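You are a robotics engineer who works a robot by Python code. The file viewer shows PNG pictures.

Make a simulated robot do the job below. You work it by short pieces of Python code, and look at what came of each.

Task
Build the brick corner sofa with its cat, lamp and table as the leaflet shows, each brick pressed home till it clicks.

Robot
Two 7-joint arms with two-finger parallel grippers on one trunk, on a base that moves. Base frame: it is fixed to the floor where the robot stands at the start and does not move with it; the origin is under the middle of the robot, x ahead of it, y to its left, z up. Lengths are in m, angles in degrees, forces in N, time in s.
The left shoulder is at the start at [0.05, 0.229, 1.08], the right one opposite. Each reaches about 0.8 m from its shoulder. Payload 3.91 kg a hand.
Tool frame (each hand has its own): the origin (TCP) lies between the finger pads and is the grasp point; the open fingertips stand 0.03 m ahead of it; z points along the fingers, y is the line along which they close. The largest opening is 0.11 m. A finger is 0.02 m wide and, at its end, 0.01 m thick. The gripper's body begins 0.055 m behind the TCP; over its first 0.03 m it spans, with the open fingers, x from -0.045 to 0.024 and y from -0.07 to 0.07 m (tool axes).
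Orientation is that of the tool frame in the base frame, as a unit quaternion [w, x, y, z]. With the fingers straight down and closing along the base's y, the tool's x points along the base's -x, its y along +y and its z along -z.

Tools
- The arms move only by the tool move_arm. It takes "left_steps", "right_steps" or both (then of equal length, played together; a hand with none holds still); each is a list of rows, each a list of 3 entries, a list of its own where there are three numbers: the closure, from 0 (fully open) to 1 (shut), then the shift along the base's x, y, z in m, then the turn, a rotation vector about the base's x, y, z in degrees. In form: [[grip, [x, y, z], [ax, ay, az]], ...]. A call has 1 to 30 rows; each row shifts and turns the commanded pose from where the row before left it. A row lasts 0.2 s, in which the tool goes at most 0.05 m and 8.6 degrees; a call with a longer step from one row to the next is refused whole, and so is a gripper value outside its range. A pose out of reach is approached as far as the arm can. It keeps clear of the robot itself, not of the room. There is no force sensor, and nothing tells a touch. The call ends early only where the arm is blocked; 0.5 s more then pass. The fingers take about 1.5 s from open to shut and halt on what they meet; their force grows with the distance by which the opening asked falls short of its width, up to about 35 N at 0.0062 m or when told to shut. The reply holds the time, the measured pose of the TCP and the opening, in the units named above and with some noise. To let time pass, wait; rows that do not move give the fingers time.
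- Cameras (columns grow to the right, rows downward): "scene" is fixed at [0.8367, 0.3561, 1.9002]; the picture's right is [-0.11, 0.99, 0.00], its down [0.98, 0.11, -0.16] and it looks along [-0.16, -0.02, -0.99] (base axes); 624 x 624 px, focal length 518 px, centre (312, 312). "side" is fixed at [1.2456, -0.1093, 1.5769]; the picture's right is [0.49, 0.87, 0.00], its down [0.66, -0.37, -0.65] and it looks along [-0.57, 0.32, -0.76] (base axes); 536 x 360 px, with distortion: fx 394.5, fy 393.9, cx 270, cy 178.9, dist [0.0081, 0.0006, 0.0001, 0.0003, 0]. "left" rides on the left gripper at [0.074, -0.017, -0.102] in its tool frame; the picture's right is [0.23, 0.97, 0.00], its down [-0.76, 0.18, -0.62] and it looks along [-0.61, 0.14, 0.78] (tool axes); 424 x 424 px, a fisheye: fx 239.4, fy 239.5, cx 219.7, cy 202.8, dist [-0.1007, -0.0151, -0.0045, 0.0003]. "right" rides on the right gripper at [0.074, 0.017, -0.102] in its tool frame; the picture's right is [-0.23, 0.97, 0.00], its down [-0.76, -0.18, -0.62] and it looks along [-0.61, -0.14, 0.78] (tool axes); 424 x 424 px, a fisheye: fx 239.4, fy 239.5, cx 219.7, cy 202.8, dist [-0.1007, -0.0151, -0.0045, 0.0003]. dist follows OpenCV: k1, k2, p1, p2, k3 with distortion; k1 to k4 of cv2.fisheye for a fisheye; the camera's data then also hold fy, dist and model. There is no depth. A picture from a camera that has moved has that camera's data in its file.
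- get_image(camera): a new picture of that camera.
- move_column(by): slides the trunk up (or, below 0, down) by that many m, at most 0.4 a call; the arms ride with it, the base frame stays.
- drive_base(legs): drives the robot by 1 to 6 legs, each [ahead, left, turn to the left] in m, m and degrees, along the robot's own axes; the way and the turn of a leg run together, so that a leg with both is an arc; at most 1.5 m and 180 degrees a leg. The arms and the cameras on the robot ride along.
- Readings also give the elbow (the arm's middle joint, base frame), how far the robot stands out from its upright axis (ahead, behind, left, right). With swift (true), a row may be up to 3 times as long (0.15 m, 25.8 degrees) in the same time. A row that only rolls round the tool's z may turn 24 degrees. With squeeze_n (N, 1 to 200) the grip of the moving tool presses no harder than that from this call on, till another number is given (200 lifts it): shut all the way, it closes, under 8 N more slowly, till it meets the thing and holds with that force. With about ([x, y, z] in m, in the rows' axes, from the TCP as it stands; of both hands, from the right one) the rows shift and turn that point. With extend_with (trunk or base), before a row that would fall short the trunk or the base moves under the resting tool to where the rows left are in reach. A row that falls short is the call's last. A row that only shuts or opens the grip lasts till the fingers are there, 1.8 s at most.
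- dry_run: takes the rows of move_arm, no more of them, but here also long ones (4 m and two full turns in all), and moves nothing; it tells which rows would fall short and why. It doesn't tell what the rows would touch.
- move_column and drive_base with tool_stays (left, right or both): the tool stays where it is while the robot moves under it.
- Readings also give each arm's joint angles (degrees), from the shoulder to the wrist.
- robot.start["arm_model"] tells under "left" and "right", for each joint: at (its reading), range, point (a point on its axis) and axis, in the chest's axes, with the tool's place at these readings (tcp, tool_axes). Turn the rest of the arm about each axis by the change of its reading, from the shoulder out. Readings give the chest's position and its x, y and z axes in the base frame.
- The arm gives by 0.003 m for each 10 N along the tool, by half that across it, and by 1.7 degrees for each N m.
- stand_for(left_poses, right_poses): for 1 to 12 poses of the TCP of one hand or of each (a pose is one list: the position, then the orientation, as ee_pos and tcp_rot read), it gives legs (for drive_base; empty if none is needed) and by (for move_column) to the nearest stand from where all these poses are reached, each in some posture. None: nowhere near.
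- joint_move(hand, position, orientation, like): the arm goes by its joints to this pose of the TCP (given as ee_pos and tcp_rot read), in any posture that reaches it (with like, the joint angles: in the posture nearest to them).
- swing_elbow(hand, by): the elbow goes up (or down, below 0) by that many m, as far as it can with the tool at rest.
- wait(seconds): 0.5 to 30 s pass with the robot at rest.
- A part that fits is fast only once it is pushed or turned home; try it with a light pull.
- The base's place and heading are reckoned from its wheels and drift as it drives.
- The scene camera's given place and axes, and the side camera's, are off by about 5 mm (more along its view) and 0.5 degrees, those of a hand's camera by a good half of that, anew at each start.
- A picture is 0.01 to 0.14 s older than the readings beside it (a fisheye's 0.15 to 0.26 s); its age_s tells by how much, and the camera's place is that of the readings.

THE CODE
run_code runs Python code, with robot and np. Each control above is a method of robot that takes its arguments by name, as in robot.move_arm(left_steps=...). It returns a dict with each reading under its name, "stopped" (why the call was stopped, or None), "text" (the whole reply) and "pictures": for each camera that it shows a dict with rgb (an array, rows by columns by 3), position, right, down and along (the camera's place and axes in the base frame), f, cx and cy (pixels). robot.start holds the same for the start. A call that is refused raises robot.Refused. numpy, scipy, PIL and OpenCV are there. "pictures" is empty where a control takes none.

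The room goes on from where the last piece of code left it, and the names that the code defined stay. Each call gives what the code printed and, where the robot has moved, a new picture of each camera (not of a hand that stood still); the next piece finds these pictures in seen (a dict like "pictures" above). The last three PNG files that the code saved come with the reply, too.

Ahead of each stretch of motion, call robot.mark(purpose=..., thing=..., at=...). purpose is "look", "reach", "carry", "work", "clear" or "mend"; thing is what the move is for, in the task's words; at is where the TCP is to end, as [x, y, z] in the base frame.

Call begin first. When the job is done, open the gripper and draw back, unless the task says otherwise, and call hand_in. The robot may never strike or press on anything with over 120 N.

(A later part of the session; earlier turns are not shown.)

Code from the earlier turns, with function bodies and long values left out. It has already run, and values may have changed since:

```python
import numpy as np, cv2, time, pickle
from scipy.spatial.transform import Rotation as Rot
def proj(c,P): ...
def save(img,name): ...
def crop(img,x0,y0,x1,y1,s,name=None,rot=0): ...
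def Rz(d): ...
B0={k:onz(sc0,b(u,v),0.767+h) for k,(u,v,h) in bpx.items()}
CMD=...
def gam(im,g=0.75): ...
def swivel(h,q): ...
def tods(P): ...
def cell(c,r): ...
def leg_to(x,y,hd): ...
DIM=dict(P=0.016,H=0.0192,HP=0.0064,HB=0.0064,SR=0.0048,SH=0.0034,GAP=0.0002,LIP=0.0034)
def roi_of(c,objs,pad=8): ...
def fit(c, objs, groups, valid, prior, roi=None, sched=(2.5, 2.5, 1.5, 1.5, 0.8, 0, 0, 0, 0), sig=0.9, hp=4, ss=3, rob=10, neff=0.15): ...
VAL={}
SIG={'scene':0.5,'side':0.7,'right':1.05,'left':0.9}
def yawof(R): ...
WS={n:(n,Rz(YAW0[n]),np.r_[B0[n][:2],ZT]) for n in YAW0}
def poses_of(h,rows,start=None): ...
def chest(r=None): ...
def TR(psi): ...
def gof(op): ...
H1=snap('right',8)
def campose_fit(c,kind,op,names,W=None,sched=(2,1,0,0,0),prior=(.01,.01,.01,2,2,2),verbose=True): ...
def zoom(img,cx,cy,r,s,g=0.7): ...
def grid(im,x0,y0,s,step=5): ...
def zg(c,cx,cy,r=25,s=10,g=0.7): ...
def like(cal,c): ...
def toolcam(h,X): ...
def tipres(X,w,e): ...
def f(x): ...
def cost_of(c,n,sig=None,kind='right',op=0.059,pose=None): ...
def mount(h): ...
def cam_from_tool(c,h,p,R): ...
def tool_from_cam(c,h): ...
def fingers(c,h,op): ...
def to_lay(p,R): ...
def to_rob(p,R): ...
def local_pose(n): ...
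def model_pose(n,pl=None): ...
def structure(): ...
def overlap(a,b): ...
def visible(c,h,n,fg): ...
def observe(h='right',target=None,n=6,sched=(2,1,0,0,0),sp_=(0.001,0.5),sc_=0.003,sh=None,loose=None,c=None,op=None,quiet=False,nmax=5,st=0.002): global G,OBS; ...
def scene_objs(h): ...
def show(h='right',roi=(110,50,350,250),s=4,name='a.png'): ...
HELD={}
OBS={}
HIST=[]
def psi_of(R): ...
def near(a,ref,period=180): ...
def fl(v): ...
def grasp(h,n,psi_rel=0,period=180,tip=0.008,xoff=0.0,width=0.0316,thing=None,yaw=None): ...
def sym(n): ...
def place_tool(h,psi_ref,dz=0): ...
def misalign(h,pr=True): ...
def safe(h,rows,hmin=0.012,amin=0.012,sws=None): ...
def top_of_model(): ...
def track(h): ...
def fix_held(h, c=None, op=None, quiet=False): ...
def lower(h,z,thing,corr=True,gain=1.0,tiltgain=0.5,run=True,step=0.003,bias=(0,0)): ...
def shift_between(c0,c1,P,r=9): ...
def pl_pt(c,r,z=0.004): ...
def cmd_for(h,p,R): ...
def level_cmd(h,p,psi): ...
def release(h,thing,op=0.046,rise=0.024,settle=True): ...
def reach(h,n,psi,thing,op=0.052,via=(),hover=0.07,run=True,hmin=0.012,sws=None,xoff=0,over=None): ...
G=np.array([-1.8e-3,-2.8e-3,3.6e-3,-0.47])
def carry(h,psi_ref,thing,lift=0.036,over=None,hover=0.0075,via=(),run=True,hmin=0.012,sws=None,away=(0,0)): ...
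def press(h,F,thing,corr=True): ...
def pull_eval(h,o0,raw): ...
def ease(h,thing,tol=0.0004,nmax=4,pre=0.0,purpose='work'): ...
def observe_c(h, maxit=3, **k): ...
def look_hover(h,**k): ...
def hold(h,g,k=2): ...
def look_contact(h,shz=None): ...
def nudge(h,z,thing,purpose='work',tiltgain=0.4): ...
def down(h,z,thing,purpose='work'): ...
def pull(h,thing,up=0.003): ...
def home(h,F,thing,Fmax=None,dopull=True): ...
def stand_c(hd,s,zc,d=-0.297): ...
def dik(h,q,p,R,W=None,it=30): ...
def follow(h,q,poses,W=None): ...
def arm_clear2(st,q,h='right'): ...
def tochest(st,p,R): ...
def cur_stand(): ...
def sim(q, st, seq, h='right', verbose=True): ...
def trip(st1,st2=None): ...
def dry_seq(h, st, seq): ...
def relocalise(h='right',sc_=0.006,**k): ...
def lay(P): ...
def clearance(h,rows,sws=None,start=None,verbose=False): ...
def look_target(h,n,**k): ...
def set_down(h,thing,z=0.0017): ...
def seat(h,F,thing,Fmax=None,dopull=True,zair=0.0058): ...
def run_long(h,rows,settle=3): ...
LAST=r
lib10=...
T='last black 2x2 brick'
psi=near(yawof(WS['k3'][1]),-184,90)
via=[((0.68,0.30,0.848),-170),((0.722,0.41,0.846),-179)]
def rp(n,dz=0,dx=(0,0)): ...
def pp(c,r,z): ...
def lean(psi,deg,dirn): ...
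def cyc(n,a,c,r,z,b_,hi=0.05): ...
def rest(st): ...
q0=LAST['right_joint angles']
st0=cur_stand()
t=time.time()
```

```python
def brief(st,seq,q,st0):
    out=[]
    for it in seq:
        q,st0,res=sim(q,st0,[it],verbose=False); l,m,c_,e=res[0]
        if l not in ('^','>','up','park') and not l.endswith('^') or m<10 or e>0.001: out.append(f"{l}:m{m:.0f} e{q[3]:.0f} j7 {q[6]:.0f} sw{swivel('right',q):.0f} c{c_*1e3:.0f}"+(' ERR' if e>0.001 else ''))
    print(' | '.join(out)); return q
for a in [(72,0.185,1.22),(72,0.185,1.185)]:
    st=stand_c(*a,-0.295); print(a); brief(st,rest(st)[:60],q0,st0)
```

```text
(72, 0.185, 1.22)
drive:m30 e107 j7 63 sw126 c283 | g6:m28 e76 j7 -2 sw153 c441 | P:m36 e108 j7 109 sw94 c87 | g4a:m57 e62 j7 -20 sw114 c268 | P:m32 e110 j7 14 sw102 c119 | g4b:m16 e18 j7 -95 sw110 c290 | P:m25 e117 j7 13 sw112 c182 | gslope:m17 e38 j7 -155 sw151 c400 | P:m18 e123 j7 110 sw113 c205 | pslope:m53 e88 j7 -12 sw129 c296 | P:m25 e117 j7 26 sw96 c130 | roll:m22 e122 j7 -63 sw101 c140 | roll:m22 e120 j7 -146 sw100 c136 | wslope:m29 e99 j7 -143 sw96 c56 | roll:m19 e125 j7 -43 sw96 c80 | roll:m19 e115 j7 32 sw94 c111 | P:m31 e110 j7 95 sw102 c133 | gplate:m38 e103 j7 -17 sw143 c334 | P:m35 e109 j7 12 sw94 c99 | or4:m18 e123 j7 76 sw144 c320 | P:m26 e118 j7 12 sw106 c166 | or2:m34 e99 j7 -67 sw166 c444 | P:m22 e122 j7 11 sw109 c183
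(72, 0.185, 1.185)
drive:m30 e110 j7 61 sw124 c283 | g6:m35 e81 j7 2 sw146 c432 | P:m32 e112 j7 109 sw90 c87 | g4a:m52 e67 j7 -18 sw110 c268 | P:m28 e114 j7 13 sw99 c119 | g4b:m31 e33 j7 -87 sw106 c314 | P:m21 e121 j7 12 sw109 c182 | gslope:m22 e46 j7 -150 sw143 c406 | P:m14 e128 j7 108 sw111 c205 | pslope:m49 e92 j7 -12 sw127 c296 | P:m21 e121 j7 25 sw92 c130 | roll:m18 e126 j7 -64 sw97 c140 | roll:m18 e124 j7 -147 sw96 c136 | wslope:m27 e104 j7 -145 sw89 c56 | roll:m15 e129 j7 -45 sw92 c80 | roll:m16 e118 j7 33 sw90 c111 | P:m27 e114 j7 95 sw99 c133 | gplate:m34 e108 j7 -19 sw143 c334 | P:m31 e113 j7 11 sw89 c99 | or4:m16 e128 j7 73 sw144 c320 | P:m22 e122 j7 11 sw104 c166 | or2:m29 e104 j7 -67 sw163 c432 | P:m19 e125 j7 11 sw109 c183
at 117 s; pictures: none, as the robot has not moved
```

```python
S3=stand_c(72,0.205,1.22,-0.295); seq=rest(S3); seq=[seq[0],('drive','stand',S3,False)]+seq[3:60]
brief(S3,seq,q0,st0)
r=release('right',T,op=0.0365,rise=0.05); T='green 2x6 brick'
robot.mark(purpose='reach',thing=T,at=fl(rp('g6')))
leg=leg_to(*S3[:3]); print(leg)
r=robot.drive_base(legs=[leg]); LAST=r; print(r['robot x, y, heading'],r['stopped'],r['clock'],r['right_ee_pos'],np.round(tods(np.array(r['chest position'])),3))
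```

```text
drive:m13 e131 j7 84 sw137 c130 | g6:m20 e75 j7 -5 sw152 c426 | P:m33 e111 j7 111 sw98 c87 | g4a:m60 e64 j7 -21 sw119 c268 | P:m29 e113 j7 15 sw106 c119 | g4b:m23 e25 j7 -94 sw118 c294 | P:m22 e119 j7 13 sw115 c182 | gslope:m12 e37 j7 -160 sw159 c382 | P:m16 e125 j7 111 sw117 c205 | pslope:m50 e89 j7 -14 sw132 c296 | P:m21 e120 j7 28 sw100 c130 | roll:m19 e125 j7 -63 sw104 c140 | roll:m19 e123 j7 -145 sw102 c136 | wslope:m31 e103 j7 -140 sw99 c56 | roll:m16 e128 j7 -42 sw100 c80 | roll:m16 e118 j7 33 sw98 c111 | P:m29 e113 j7 95 sw106 c133 | gplate:m38 e104 j7 -20 sw146 c334 | P:m32 e112 j7 13 sw98 c99 | or4:m18 e123 j7 76 sw148 c320 | P:m24 e120 j7 12 sw110 c166 | or2:m26 e98 j7 -73 sw165 c428 | P:m20 e124 j7 12 sw113 c183
t 118.3 right pos [0.5951 0.2725 0.8562] err mm [-1.   0.2  0.1] rot err [ 0.28  0.12 -0.24] open 0.0367 J [49.1, 111.9, -106.3, 130.5, -120.7, 40.4, 81.6] stopped None
[-0.26314201377370067, -0.11739693794199915, 11.199999999999989]
[0.1761, 0.0159, 81.0] None 120.6 [0.6366, 0.0824, 0.8557] [-0.294  0.205]
at 121 s; pictures: scene, right, left, side
```

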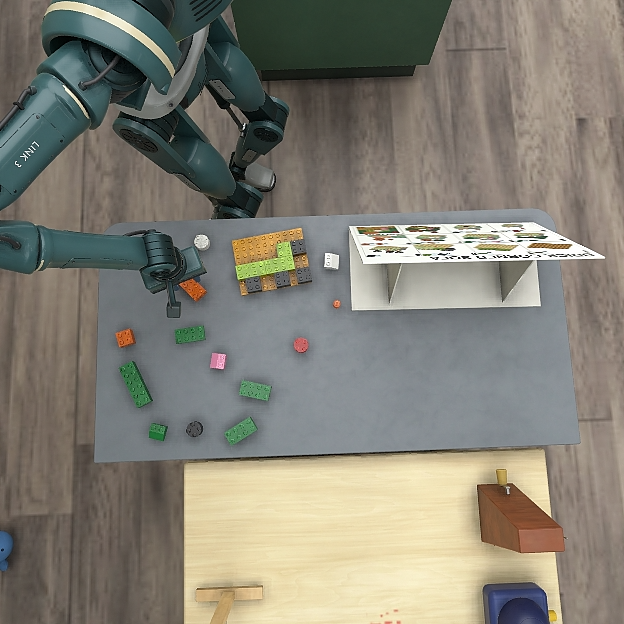

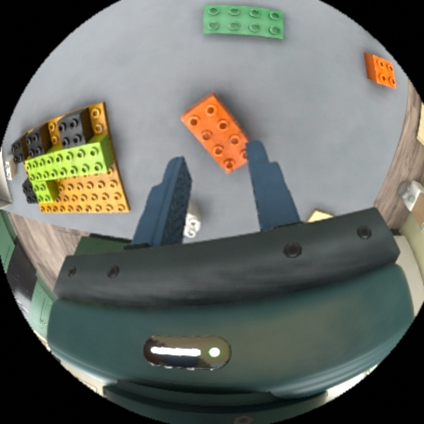

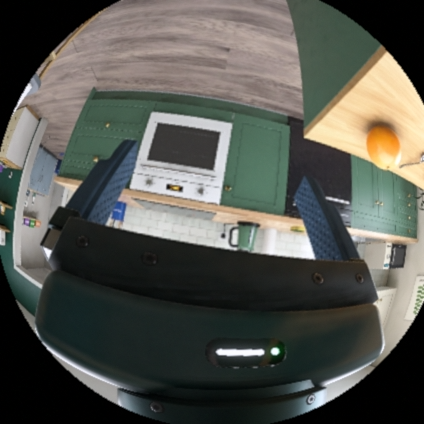

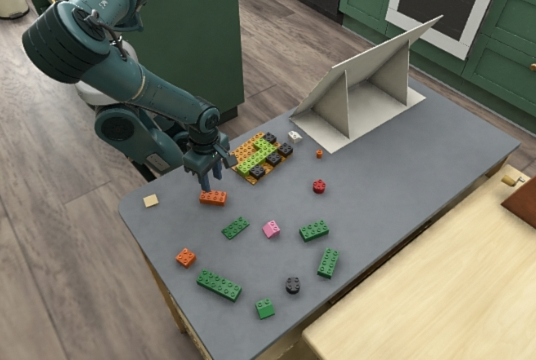

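```python
o=relocalise()
psi=yawof(WS['g6'][1])-180
r=reach('right','g6',psi,T)
o=look_target('right','g6'); show(roi=(20,0,400,260),s=3)
```

```text
cam [-0.22 -6.44  1.57  0.16 -0.19 -0.38] sd [0.33 0.35 0.16 0.04 0.04 0.13] conv 0.07 | plate moved [0.17 0.29 0.02] sd [0.5  0.38 0.13] | loose {'gplate': [-0.82, -0.17, 0.28], 'or4': [0.04, 0.29, 0.38], 'or2': [-0.25, 0.25, 0.17], 'wround': [0.97, -0.41, -0.07]}
G [ -1.8  -10.15   4.01  -0.94] gy [ 0.16 -0.18 -1.21] tool [0.6315 0.0713 0.8596] rep-cmd [-0.9 -0.3  0.2]
vis-cmd [ -5.26 -11.36   4.24] [-0.02 -0.12 -1.18] swivel 136
clear hand 299 arm [330] rows 9
psi -150 -> -146
t 123.0 right pos [ 0.8616 -0.0042  0.831 ] err mm [-0.3 -0.7  0.2] rot err [ 0.04  0.25 -0.13] open 0.0527 J [58.7, 108.4, -118.4, 79.5, -58.7, 37.4, -1.4] stopped None
vis-cmd [ -7.12 -15.67   4.33] [ 0.24  0.03 -1.14] swivel 146
target in tool [ 0.8  0.6 70.1] yaw 34.0 psi -146.2
at 123 s; pictures: scene, right, side, a.png
```

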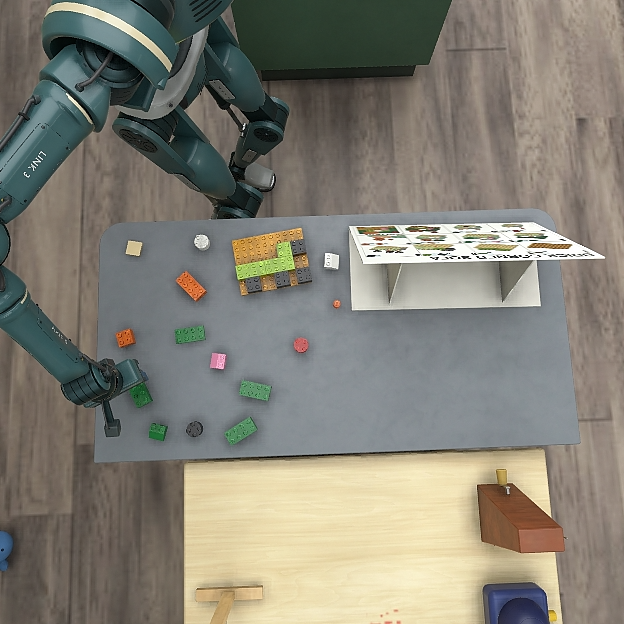

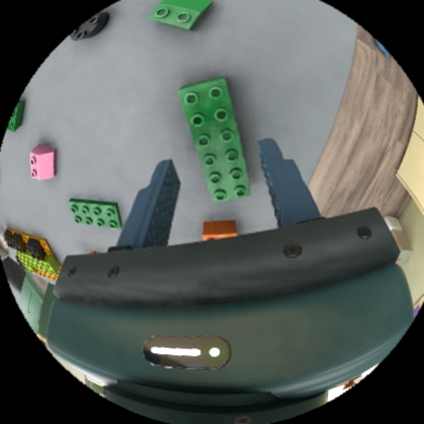

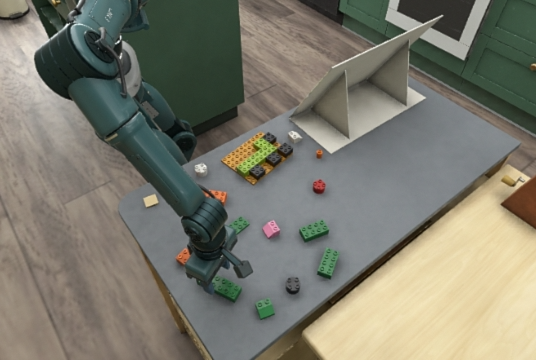

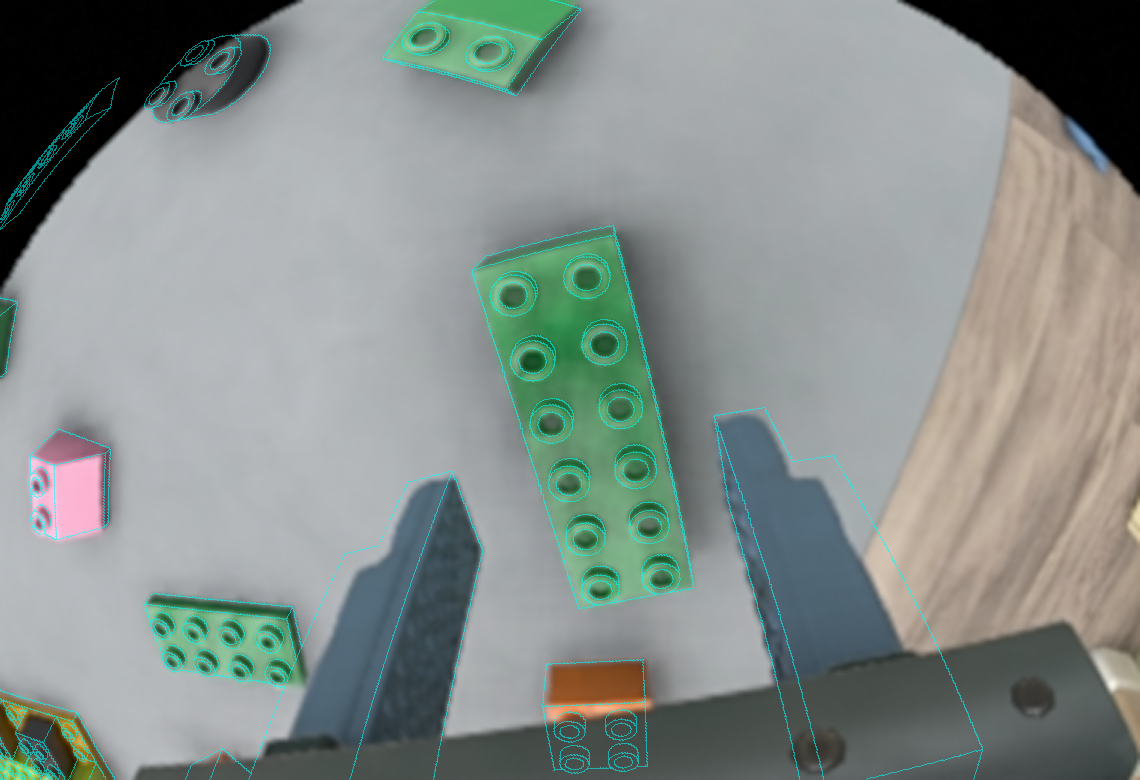

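```python
r=grasp('right','g6',thing=T); fix_held('right',quiet=True); track('right')
r=carry('right',-163,T,lift=0.04,hover=0.008)
look_hover('right'); print(np.round(HELD['right'][2]*1e3,2)); show(roi=(60,40,400,260),s=3)
```

```text
t 124.9 right pos [ 0.8628 -0.0036  0.7987] err mm [-0.1 -0.4  0. ] rot err [0.04 0.25 0.02] open 0.0304 J [61.7, 102.7, -127.2, 74.5, -50.9, 33.1, -6.8] stopped None
HELD g6 [ 0.26  0.11 37.74] [ 1.7997e+02 -1.1000e-01 -2.4000e-01] brick moved [ 0.74 -1.1 ]
vis-cmd [ -6.62 -17.01   4.27] [ 0.26  0.04 -0.91] swivel 152
clear hand 50 arm [95] rows 16
psi -145 -> -163
t 128.8 right pos [0.5506 0.3142 0.8318] err mm [-0.1  0.9 -0.3] rot err [0.09 0.13 0.11] open 0.0304 J [56.0, 69.1, -88.8, 112.1, -114.0, 66.7, 110.2] stopped None
vis-cmd [-0.94 -8.96  4.99] [ 0.16 -0.01 -1.08] swivel 99
MISALIGN g6 xyz mm [ 0.63 -0.03  8.55] (tool axes [0.6 0.2] ) yaw 0.09 tilt [-0.09  0.08]
[ 0.31  0.27 37.95]
at 129 s; pictures: scene, right, side, a.png
```

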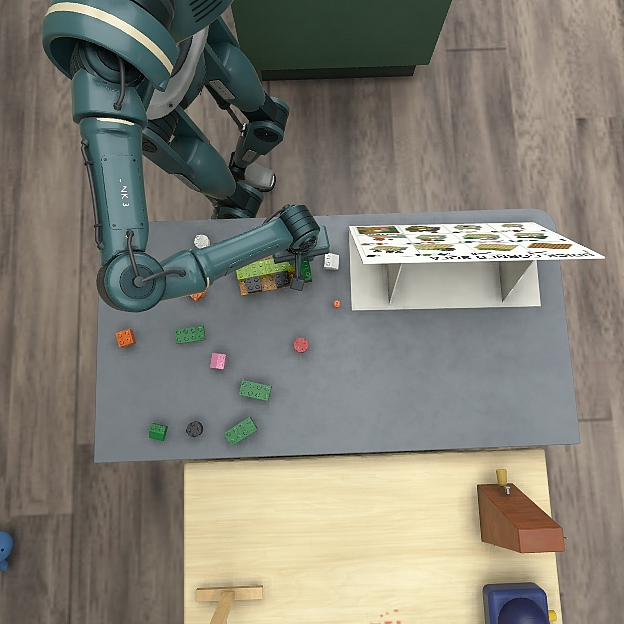

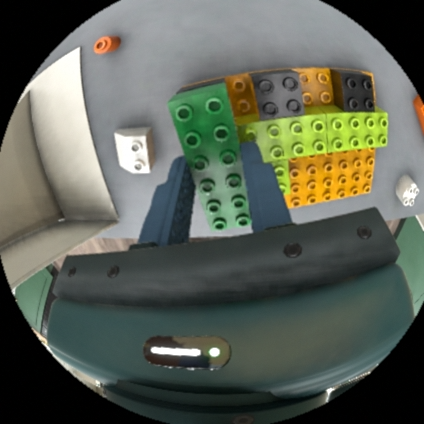

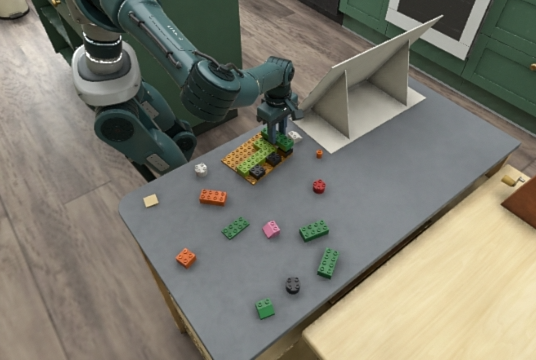

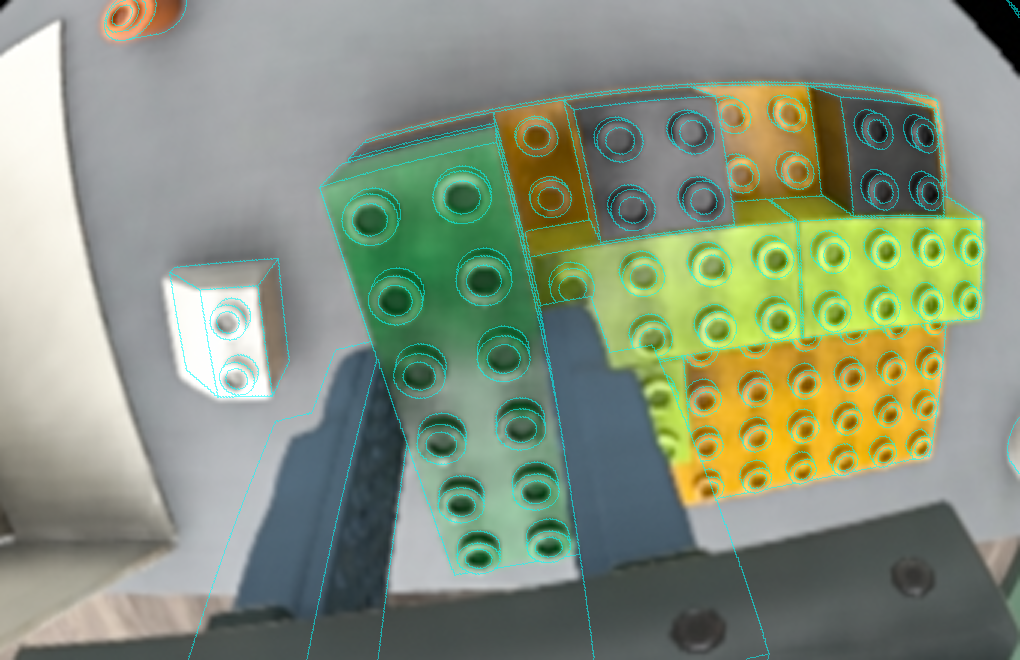

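```python
def check_level(h):
    keep=(HELD[h],OBS[h],G.copy(),WS['plate']); o=observe(h,c=OBS[h]['raw'],init=OBS[h]['c'],sched=(0.8,0,0,0),sh=(0.001,0.0005,0.001,2,2,0.5),loose=[],quiet=True); print('free fit:',end=' '); misalign(h)
    HELD[h],OBS[h],_,WS['plate']=keep; HIST.pop()
seat('right',42,T,dopull=False,Fmax=54); check_level('right')
gap=pull('right',T)
```

```text
t 129.7 right pos [0.5507 0.3135 0.8281] err mm [0.6 0.2 2.8] rot err [-0.24  0.08  0.11] open 0.0304 J [55.7, 68.4, -88.9, 111.1, -114.0, 66.7, 109.9] stopped None
vis-cmd [-0.25 -8.77  7.52] [-0.23  0.   -1.04] swivel 99
MISALIGN g6 xyz mm [ 0.38 -0.02  4.18] (tool axes [0.35 0.15] ) yaw 0.05 tilt [-0.06  0.46]
t 131.2 right pos [0.5499 0.3132 0.825 ] err mm [-0.2 -0.1 14. ] rot err [-0.08 -0.24 -0.01] open 0.0304 J [55.1, 67.9, -88.8, 110.3, -114.4, 66.3, 109.9] stopped None
vis-cmd [-0.63 -8.59 18.18] [-0.11 -0.18 -1.17] swivel 99
MISALIGN g6 xyz mm [0.34 0.03 0.63] (tool axes [0.33 0.07] ) yaw 0.0 tilt [-0.14  0.39]
held [ 0.28  0.31 37.91]
free fit: MISALIGN g6 xyz mm [ 0.21 -0.    0.45] (tool axes [0.2  0.07] ) yaw 0.02 tilt [-0.03  0.46]
t 132.1 right pos [0.5495 0.3121 0.8272] err mm [-0.6 -1.2  0.6] rot err [-0.24  0.08 -0.01] open 0.0304 J [55.1, 68.5, -88.6, 111.4, -114.4, 66.6, 110.2] stopped None
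PULL: gap opened 0.0 mm; err [1.48 1.48 6.44] camera moved against loose bricks [-1.2 -1.8  1. ]
at 132 s; pictures: scene, right, side
```

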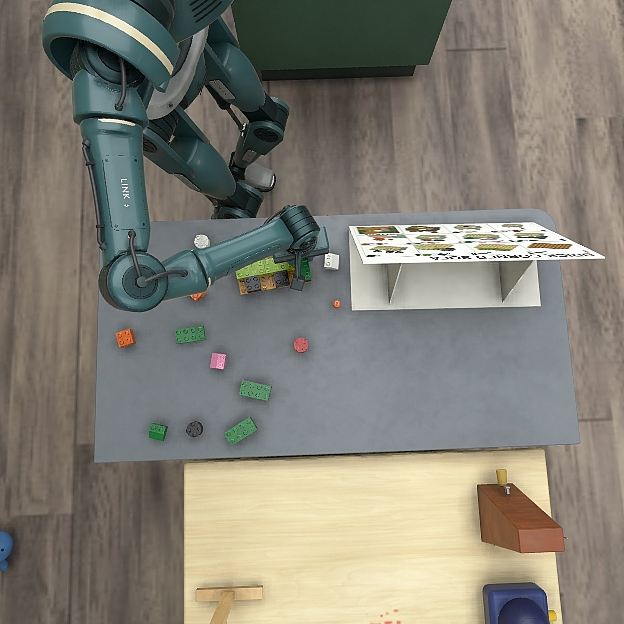

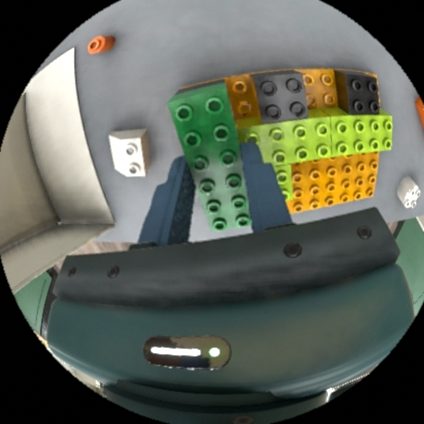

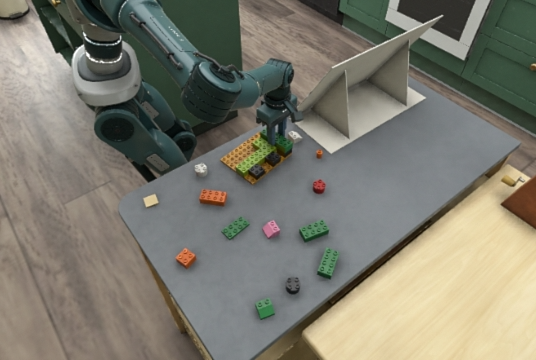

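```python
r=release('right',T); T='green 2x4 brick'
psi=yawof(WS['g4a'][1])-180
r=reach('right','g4a',psi,T,hmin=0.02)
o=look_target('right','g4a')
r=grasp('right','g4a',thing=T); fix_held('right',quiet=True); track('right')
r=carry('right',-73,T,lift=0.04,hover=0.0075,away=(0.0035,0),hmin=0.015)
look_hover('right'); print(np.round(HELD['right'][2]*1e3,2)); show(roi=(60,40,400,260),s=3)
```

```text
t 133.5 right pos [0.5499 0.3123 0.8467] err mm [-0.2 -1.  -0.2] rot err [-0.24  0.08 -0.01] open 0.0461 J [56.6, 70.1, -87.1, 113.8, -112.7, 69.2, 110.0] stopped None
clear hand 49 arm [96] rows 13
psi -162 -> -96
t 136.8 right pos [0.8414 0.253  0.8288] err mm [-1.3  0.6 -1.2] rot err [-0.17 -0.15  0.12] open 0.0515 J [56.5, 81.4, -91.4, 68.6, -81.4, 56.3, -19.4] stopped None
vis-cmd [ -2.64 -16.51   3.31] [ 0.06 -0.2  -1.42] swivel 117
target in tool [ 1.2 -0.1 68.3] yaw 83.8 psi -96.5
t 138.7 right pos [0.8417 0.2527 0.7988] err mm [-1.2 -1.  -0.9] rot err [-0.33 -0.15  0.25] open 0.0305 J [53.2, 77.8, -92.1, 64.3, -79.3, 52.7, -21.6] stopped None
HELD g4a [ 8.000e-01 -1.000e-02  3.882e+01] [179.9   -0.2    0.29] brick moved [-0.8   0.11]
vis-cmd [ -3.7  -17.31   4.33] [ 0.17 -0.31 -1.24] swivel 120
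clear hand 48 arm [128] rows 12
psi -95 -> -73
t 141.8 right pos [0.5961 0.2722 0.8333] err mm [-1.5 -1.8  1.4] rot err [ 0.19 -0.13  0.24] open 0.0305 J [52.4, 78.8, -88.4, 114.0, -113.2, 61.4, 13.5] stopped None
vis-cmd [ -2.5  -10.96   4.64] [ 0.53 -0.2  -1.23] swivel 106
MISALIGN g4a xyz mm [ 1.95 -2.72  7.15] (tool axes [-3.12  1.11] ) yaw 0.08 tilt [-0.03 -0.21]
[ 0.83  0.08 38.83]
at 142 s; pictures: scene, right, side, a.png
```

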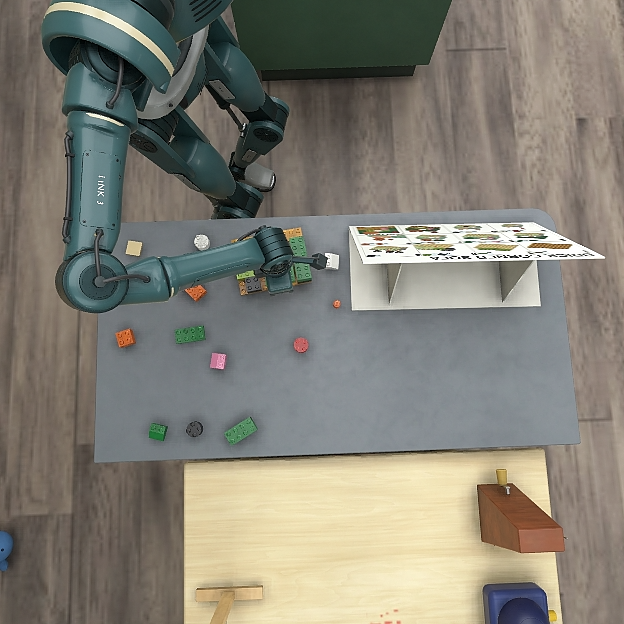

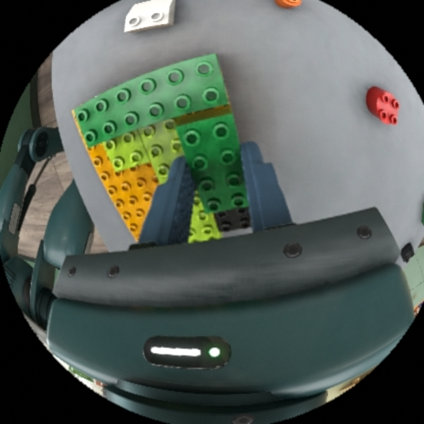

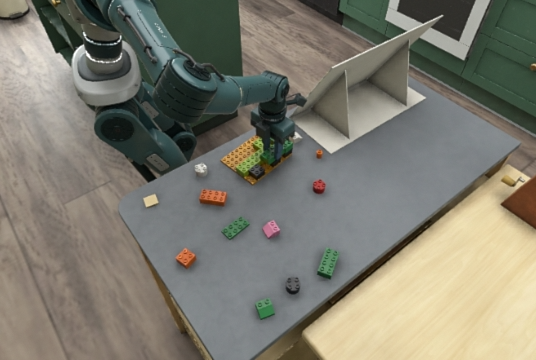

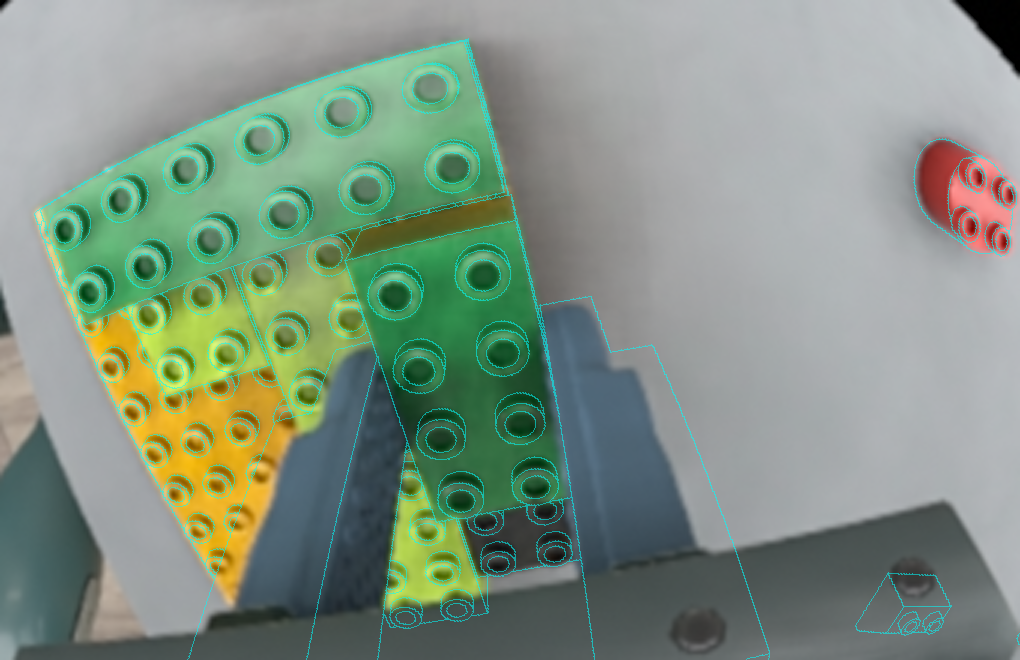

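```python
seat('right',30,T)
r=release('right',T); T='second green 2x4 brick'
psi=yawof(WS['g4b'][1])-180
rows=reach('right','g4b',psi,T,run=False); pe=poses_of('right',rows)[-1]
rows2=rows+[[0.5,[0,0,-0.016],[0,0,0]]]*2; clearance('right',rows2,verbose=True); print(robot.dry_run(right_steps=rows2)['text'])
```

```text
t 142.7 right pos [0.5939 0.2756 0.8294] err mm [-1.7 -1.1 -1.2] rot err [ 0.27 -0.14  0.31] open 0.0305 J [52.4, 78.1, -88.3, 113.6, -113.3, 61.5, 13.8] stopped None
vis-cmd [ -2.63 -11.73   4.4 ] [ 0.55 -0.2  -1.15] swivel 105
MISALIGN g4a xyz mm [-0.11 -0.43  5.61] (tool axes [-0.34 -0.2 ] ) yaw 0.03 tilt [ 0.03 -0.19]
t 143.6 right pos [0.5946 0.2772 0.8279] err mm [-1.1  0.1  1.2] rot err [ 0.27 -0.14  0.31] open 0.0305 J [52.2, 77.8, -88.3, 113.1, -113.3, 61.4, 13.6] stopped None
vis-cmd [ -2.08 -11.08   6.57] [ 0.55 -0.23 -1.14] swivel 105
MISALIGN g4a xyz mm [0.09 0.15 3.86] (tool axes [0.14 0.16] ) yaw 0.03 tilt [ 0.01 -0.17]
t 144.9 right pos [0.5939 0.2766 0.8247] err mm [-1.8 -0.5  8.7] rot err [-0.05 -0.2   0.31] open 0.0305 J [51.8, 77.2, -88.3, 112.2, -113.4, 61.3, 13.4] stopped None
vis-cmd [ -2.07 -10.97  13.79] [ 0.34 -0.25 -1.14] swivel 105
MISALIGN g4a xyz mm [0.04 0.14 0.34] (tool axes [0.12 0.09] ) yaw 0.01 tilt [-0.03  0.04]
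held [8.500e-01 3.000e-02 3.882e+01]
t 146.0 right pos [0.5951 0.2751 0.8263] err mm [-0.6 -2.  -1.7] rot err [-0.02 -0.36  0.31] open 0.0305 J [51.9, 77.6, -88.1, 113.0, -113.6, 61.6, 13.7] stopped None
PULL: gap opened 0.0 mm; err [1.28 1.28 6.87] camera moved against loose bricks [ 0.3 -0.5  1.6]
t 147.5 right pos [0.596  0.2758 0.8475] err mm [ 0.3 -1.3 -0.8] rot err [ 0.04 -0.26  0.31] open 0.0463 J [54.4, 79.2, -88.4, 115.0, -112.1, 63.4, 13.5] stopped None
clear hand 48 arm [127] rows 12
psi -72 -> -52
hand [ 48  63  86 113 140 169 199 230 262 286 298 305 309 315] arm [127 134 149 170 195 223 253 285 315 325 321 316 307 292] margin 18 q end [ 49  62 -83  20 -66  63 -97] sw 118
every row is in reach
at 147 s; pictures: scene, right, side
```

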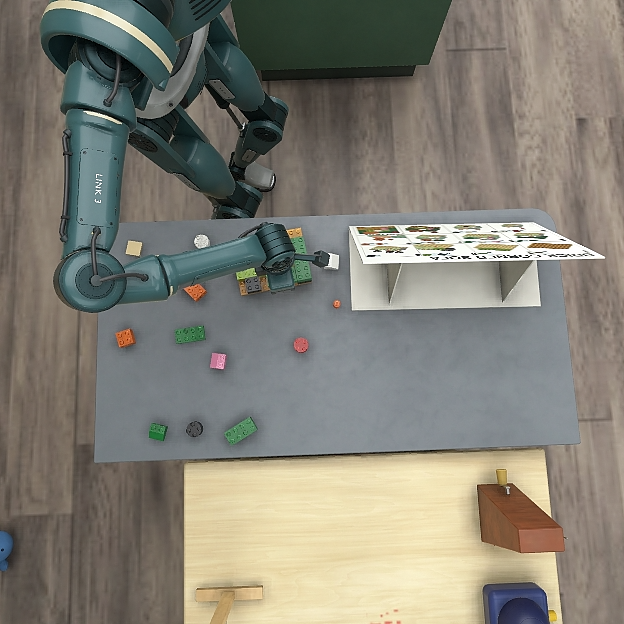

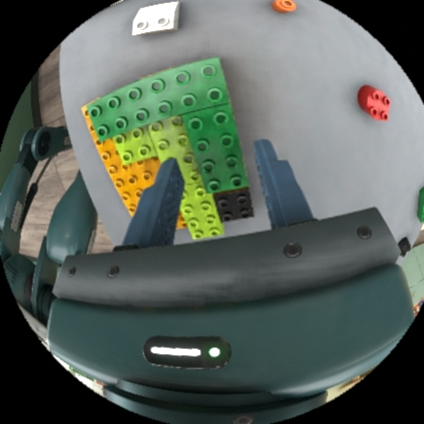

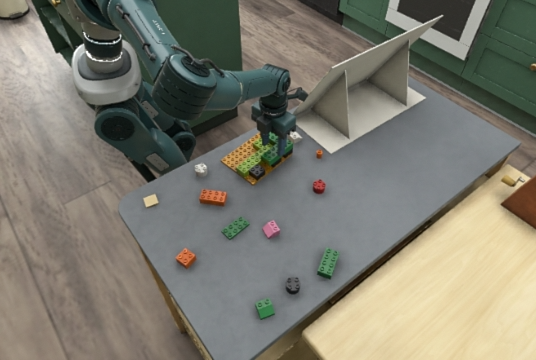

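```python
r=reach('right','g4b',psi,T)
o=look_target('right','g4b')
r=grasp('right','g4b',thing=T); fix_held('right',quiet=True); track('right')
r=carry('right',-73,T,lift=0.04,hover=0.0075,away=(0.0035,0),hmin=0.015)
look_hover('right'); print(np.round(HELD['right'][2]*1e3,2)); show(roi=(60,0,400,260),s=3)
```

```text
clear hand 48 arm [127] rows 12
psi -72 -> -52
t 150.5 right pos [0.9314 0.2366 0.8319] err mm [-0.3  0.8  1.5] rot err [ 0.11 -0.31  0.22] open 0.0514 J [50.0, 70.4, -79.7, 34.2, -73.4, 63.9, -89.4] stopped None
vis-cmd [ -3.58 -17.53   6.04] [ 0.22 -0.07 -1.07] swivel 114
target in tool [ 0.2 -1.  71.4] yaw 127.9 psi -52.2
t 152.4 right pos [0.9291 0.2363 0.7982] err mm [-1.8  0.7  1.2] rot err [ 0.11 -0.31  0.07] open 0.0303 J [47.0, 63.0, -78.4, 22.4, -70.6, 62.5, -95.4] stopped None
HELD g4b [-8.100e-01  2.000e-02  3.679e+01] [179.9   -0.35   0.55] brick moved [-0.43 -0.56]
vis-cmd [ -4.68 -17.84   5.03] [ 0.62 -0.22 -1.27] swivel 114
clear hand 110 arm [188] rows 14
psi -51 -> -73
t 155.9 right pos [0.6153 0.2138 0.8309] err mm [-1.3 -0.8  0.7] rot err [ 0.   -0.    0.38] open 0.0303 J [39.8, 88.2, -82.8, 119.0, -115.7, 54.2, 11.2] stopped None
vis-cmd [ -3.24 -11.33   4.82] [ 0.47  0.   -0.91] swivel 115
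MISALIGN g4b xyz mm [ 1.15 -2.87  7.57] (tool axes [-3.02  0.25] ) yaw 0.37 tilt [0.4  0.02]
[-7.800e-01 -1.000e-02  3.689e+01]
at 156 s; pictures: scene, right, side, a.png
```

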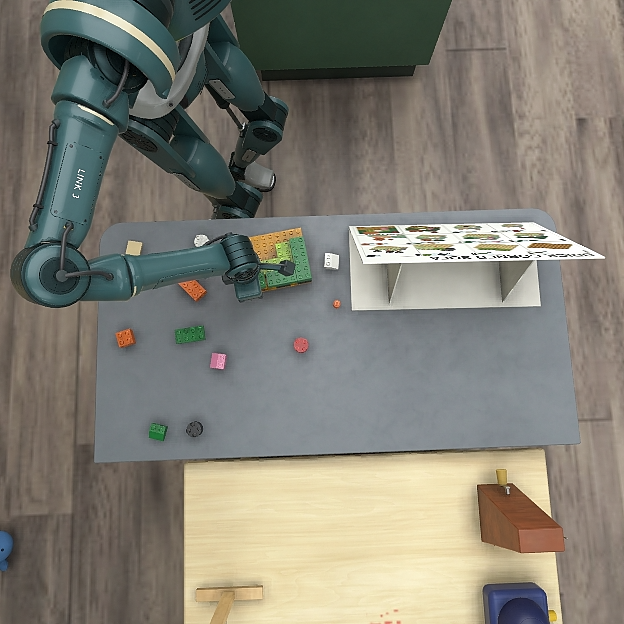

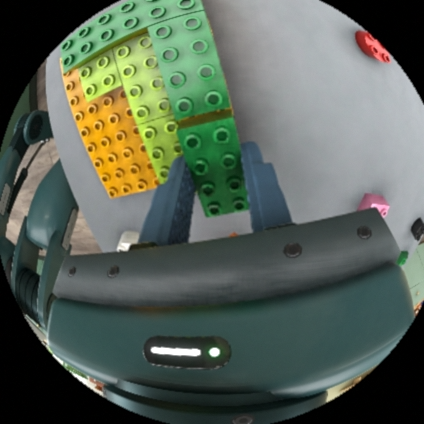

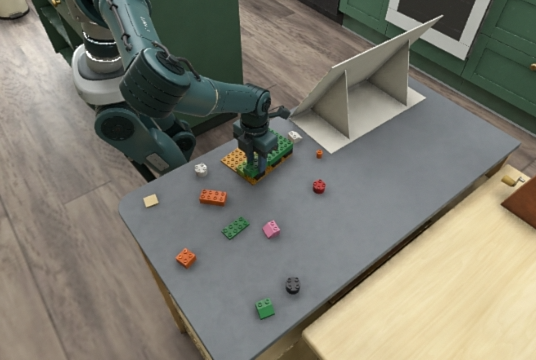

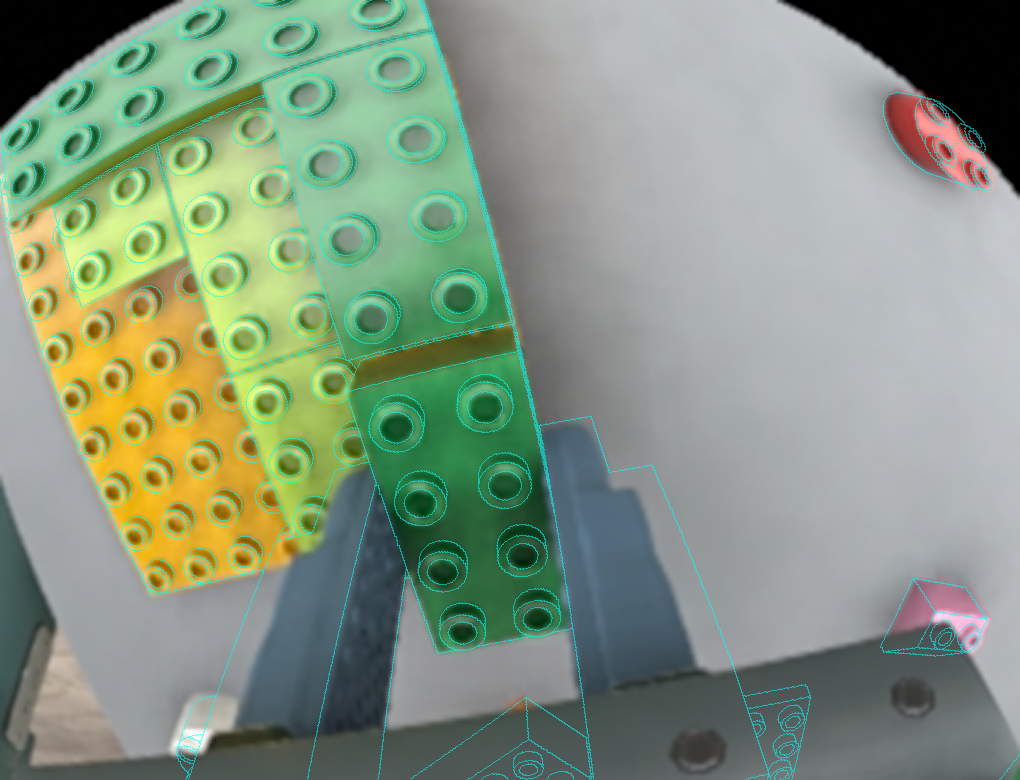

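```python
seat('right',30,T)
r=release('right',T); T='green slope brick'
psi=yawof(WS['gslope'][1])-180
r=reach('right','gslope',psi,T,xoff=-0.002)
o=look_target('right','gslope'); show(roi=(100,60,340,220),s=4)
for v in (0.002,0.003,0.004,0.005):
    DIM['LIP']=v; print(v,round(cost_of(o['c'],'gslope',op=0.052),1),end=' ')
DIM['LIP']=0.0034
```

```text
t 156.8 right pos [0.6151 0.2179 0.829 ] err mm [-0.2  0.5  0.5] rot err [-0.09 -0.35  0.18] open 0.0303 J [39.8, 87.4, -82.6, 118.7, -116.5, 54.9, 12.5] stopped None
vis-cmd [ -2.89 -11.33   5.22] [ 0.44  0.14 -1.13] swivel 114
MISALIGN g4b xyz mm [ 0.58 -0.43  6.08] (tool axes [-0.54  0.45] ) yaw -0.1 tilt [0.38 0.07]
t 157.7 right pos [0.6146 0.2165 0.8262] err mm [-0.1 -1.3  2.1] rot err [ 0.19 -0.55  0.27] open 0.0303 J [39.6, 87.1, -82.7, 118.5, -117.0, 54.7, 12.8] stopped None
vis-cmd [ -4.16 -12.05   7.13] [ 0.58 -0.52 -1.07] swivel 114
MISALIGN g4b xyz mm [-0.05  0.34  3.88] (tool axes [0.36 0.11] ) yaw -0.11 tilt [-0.27 -0.09]
t 159.0 right pos [0.6137 0.2165 0.8228] err mm [-1.  -1.3  9.4] rot err [ 0.19 -0.55  0.18] open 0.0303 J [39.2, 86.5, -82.7, 117.7, -117.2, 54.3, 12.7] stopped None
vis-cmd [ -3.25 -11.5   14.77] [ 0.54 -0.58 -1.13] swivel 114
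MISALIGN g4b xyz mm [-0.03  0.31  0.79] (tool axes [0.31 0.08] ) yaw -0.12 tilt [-0.34 -0.03]
held [-7.200e-01 -1.000e-02  3.678e+01]
t 159.9 right pos [0.6147 0.2168 0.8253] err mm [ 0.  -1.  -0.1] rot err [-0.16 -0.44  0.18] open 0.0303 J [39.2, 86.9, -82.6, 118.3, -117.0, 54.6, 12.8] stopped None
PULL: gap opened 0.2 mm; err [2.09 2.23 5.74] camera moved against loose bricks [-0.  -0.3 -0.1]
t 161.5 right pos [0.6144 0.218  0.8446] err mm [-0.3  0.2 -1.1] rot err [ 0.   -0.41  0.27] open 0.0463 J [40.3, 89.2, -80.9, 120.9, -114.9, 56.9, 12.0] stopped None
clear hand 108 arm [187] rows 19
psi -72 -> -187
t 166.0 right pos [0.9524 0.0606 0.8291] err mm [-1.4 -1.2 -1.1] rot err [ 0.02  0.34 -0.  ] open 0.0518 J [41.1, 87.6, -101.7, 43.8, -38.8, 51.6, 24.5] stopped None
vis-cmd [ -7.56 -19.06   4.17] [-0.09  0.38 -1.21] swivel 148
target in tool [ 2.9  0.5 69.3] yaw -7.3 psi 172.5
0.002 390.0 0.003 374.8 0.004 361.3 0.005 352.2
at 166 s; pictures: scene, right, side, a.png
```

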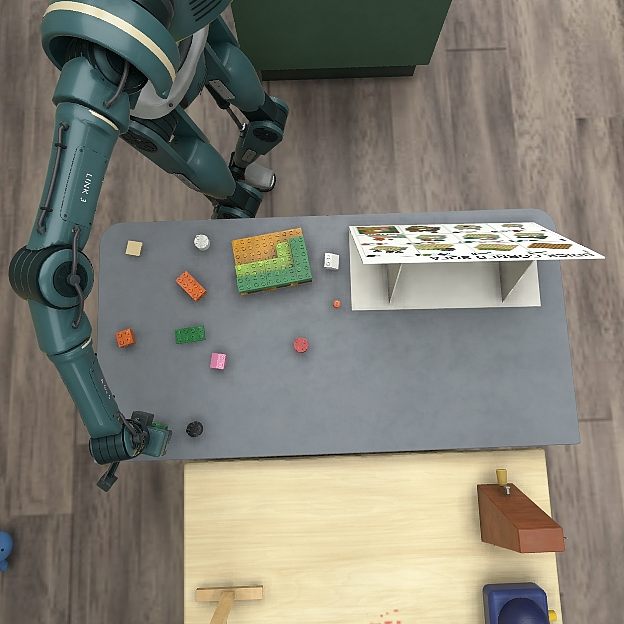

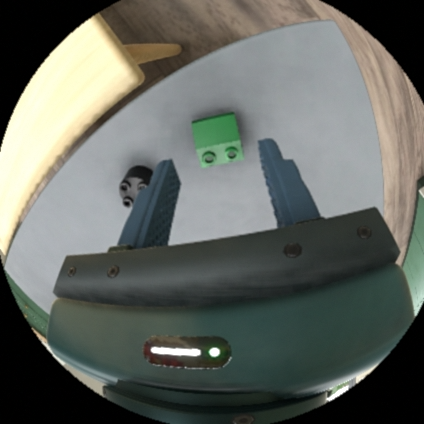

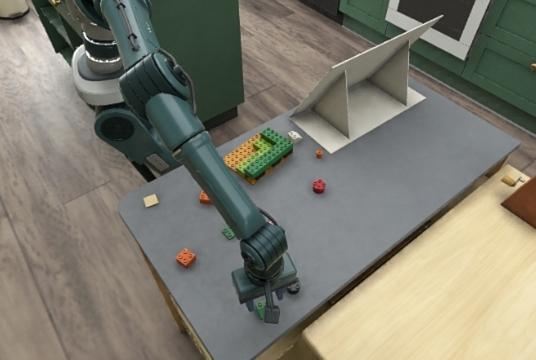

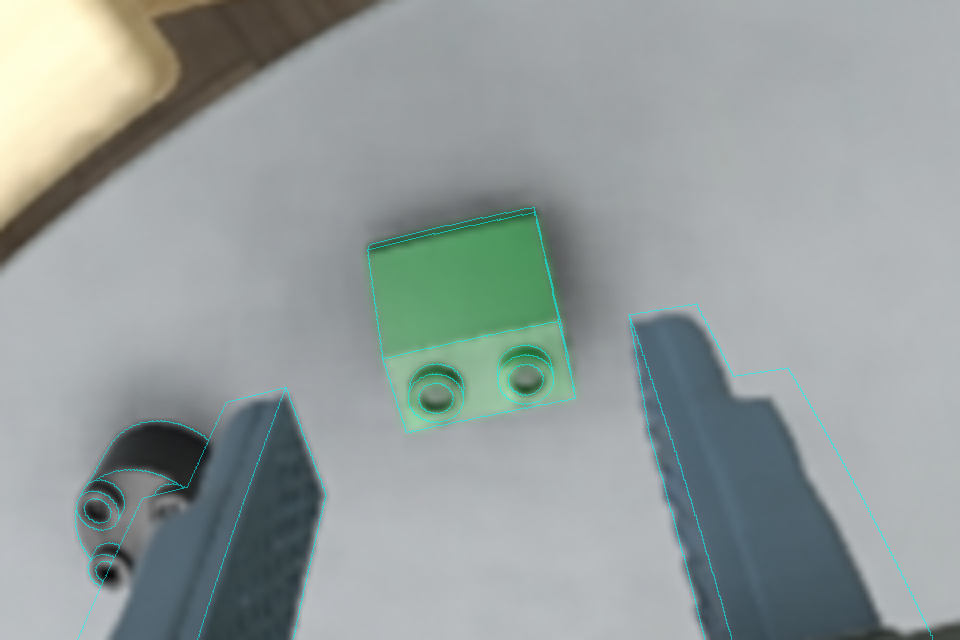

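```python
def nview(n):
    out=[]
    for o in HIST:
        c=o['c']; t=WS[n][2]+[0,0,.01]; u,v=proj(c,t); dist=np.linalg.norm(t-c['position'])
        if (t-c['position'])@c['along']>0 and 30<u<394 and 30<v<200 and VAL['right'][int(v),int(u)] and dist<0.2: out.append(o)
    return out
vs=[('gslope',OBS['right'])]+[('wslope',o) for o in nview('wslope')[::9]][:4]
for v in (0.003,0.004,0.005,0.006,0.007):
    DIM['LIP']=v; print(v,[round(cost_of(o['c'],n,op=o['op'])) for n,o in vs])
DIM['LIP']=0.0045
save(np.hstack([gam(crop(OBS['right']['raw']['rgb'],185,105,255,175,8),0.8),gam(crop(H1['rgb'],50,80,120,150,8),1.6)]),'a.png')
```

```text
0.003 [375, 946, 1603]
0.004 [361, 817, 1245]
0.005 [352, 729, 845]
0.006 [352, 700, 540]
0.007 [357, 720, 392]
at 166 s; pictures: a.png
```

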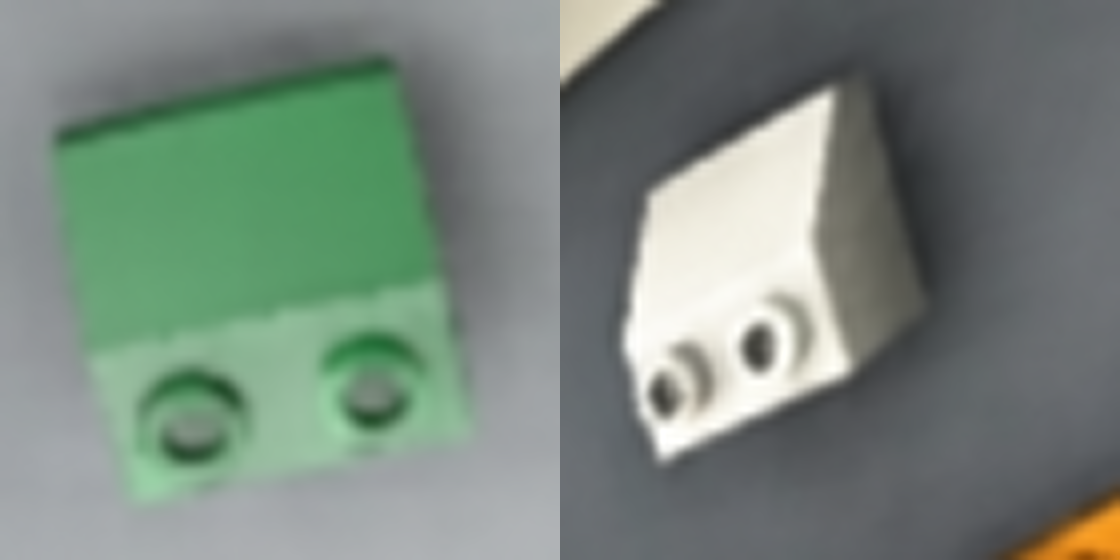

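```python
DIM['LIP']=0.0064
o=look_target('right','gslope')
r=grasp('right','gslope',tip=0.0075,xoff=-0.002,thing=T); fix_held('right',quiet=True); track('right')
r=carry('right',17,T,lift=0.04,hover=0.0075,away=(0,0.0035),via=[((0.80,0.11,0.85),-95)],hmin=0.015)
look_hover('right'); print(np.round(HELD['right'][2]*1e3,2)); show(roi=(60,0,400,260),s=3)
def check_placed(h,names):
    o=OBS[h]; c=o['c']
    for n in names:
        objs=scene_objs(h)+fingers(c,h,o['op']); i=[x[0] for x in objs].index(n); rest_=[k for k in range(len(structure())) if k!=i]
        ob,inf=fit(c,objs,[([i],objs[i][2]),(rest_,objs[0][2])],VAL[h],[[1e-5,1e-5,.003,.01,.01,.01],[1e-3,1e-3,1e-3,.3,.3,.3]],roi=roi_of(c,structure(),8),sched=(1,0,0,0),sig=SIG[h])
        Rp,tp=ob[0][1],ob[0][2]; print(n,'height error mm',np.round(Rp.T@(ob[i][2]-tp)-local_pose(n)[1],5)*1e3,'sd',np.round(inf['sd'][0,2],2))
check_placed('right',['g4b','g4a'])
```

```text
vis-cmd [ -7.92 -18.45   2.66] [ 0.1   0.58 -1.27] swivel 148
target in tool [ 3.8  0.9 67.8] yaw -7.4 psi 172.4
t 167.9 right pos [0.9536 0.0587 0.7978] err mm [-1.2 -2.  -2. ] rot err [0.02 0.46 0.28] open 0.0303 J [35.6, 81.1, -102.6, 35.6, -30.2, 51.1, 19.0] stopped None
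HELD gslope [ 2.1   0.15 37.73] [ 1.7945e+02  5.7000e-01 -5.0000e-02] brick moved [-0.26  0.43]
vis-cmd [ -7.91 -17.96   3.11] [ 0.11  0.56 -1.01] swivel 155
clear hand 176 arm [210] rows 34
psi 174 -> 17
t 174.3 right pos [0.6043 0.1847 0.8608] err mm [-0.6 -0.2  0.2] rot err [ 0.16 -0.33  0.25] open 0.0303 J [40.2, 95.6, -83.2, 128.2, -116.8, 54.7, -72.7] stopped None
t 175.8 right pos [0.5883 0.1908 0.8315] err mm [-0.8 -0.2  0.5] rot err [ 0.13 -0.1   0.19] open 0.0303 J [37.9, 89.7, -84.6, 125.8, -122.2, 54.0, -70.1] stopped None
vis-cmd [ -2.   -11.3    3.63] [ 0.17  0.09 -0.91] swivel 117
MISALIGN gslope xyz mm [-2.86 -1.08  6.13] (tool axes [ 3.05 -0.19] ) yaw -0.47 tilt [ 0.64 -0.05]
[ 2.27  0.13 37.91]
g4b height error mm [-0.    0.02 -0.23] sd 0.05
g4a height error mm [0.03 0.02 0.05] sd 0.04
at 176 s; pictures: scene, right, side, a.png
```

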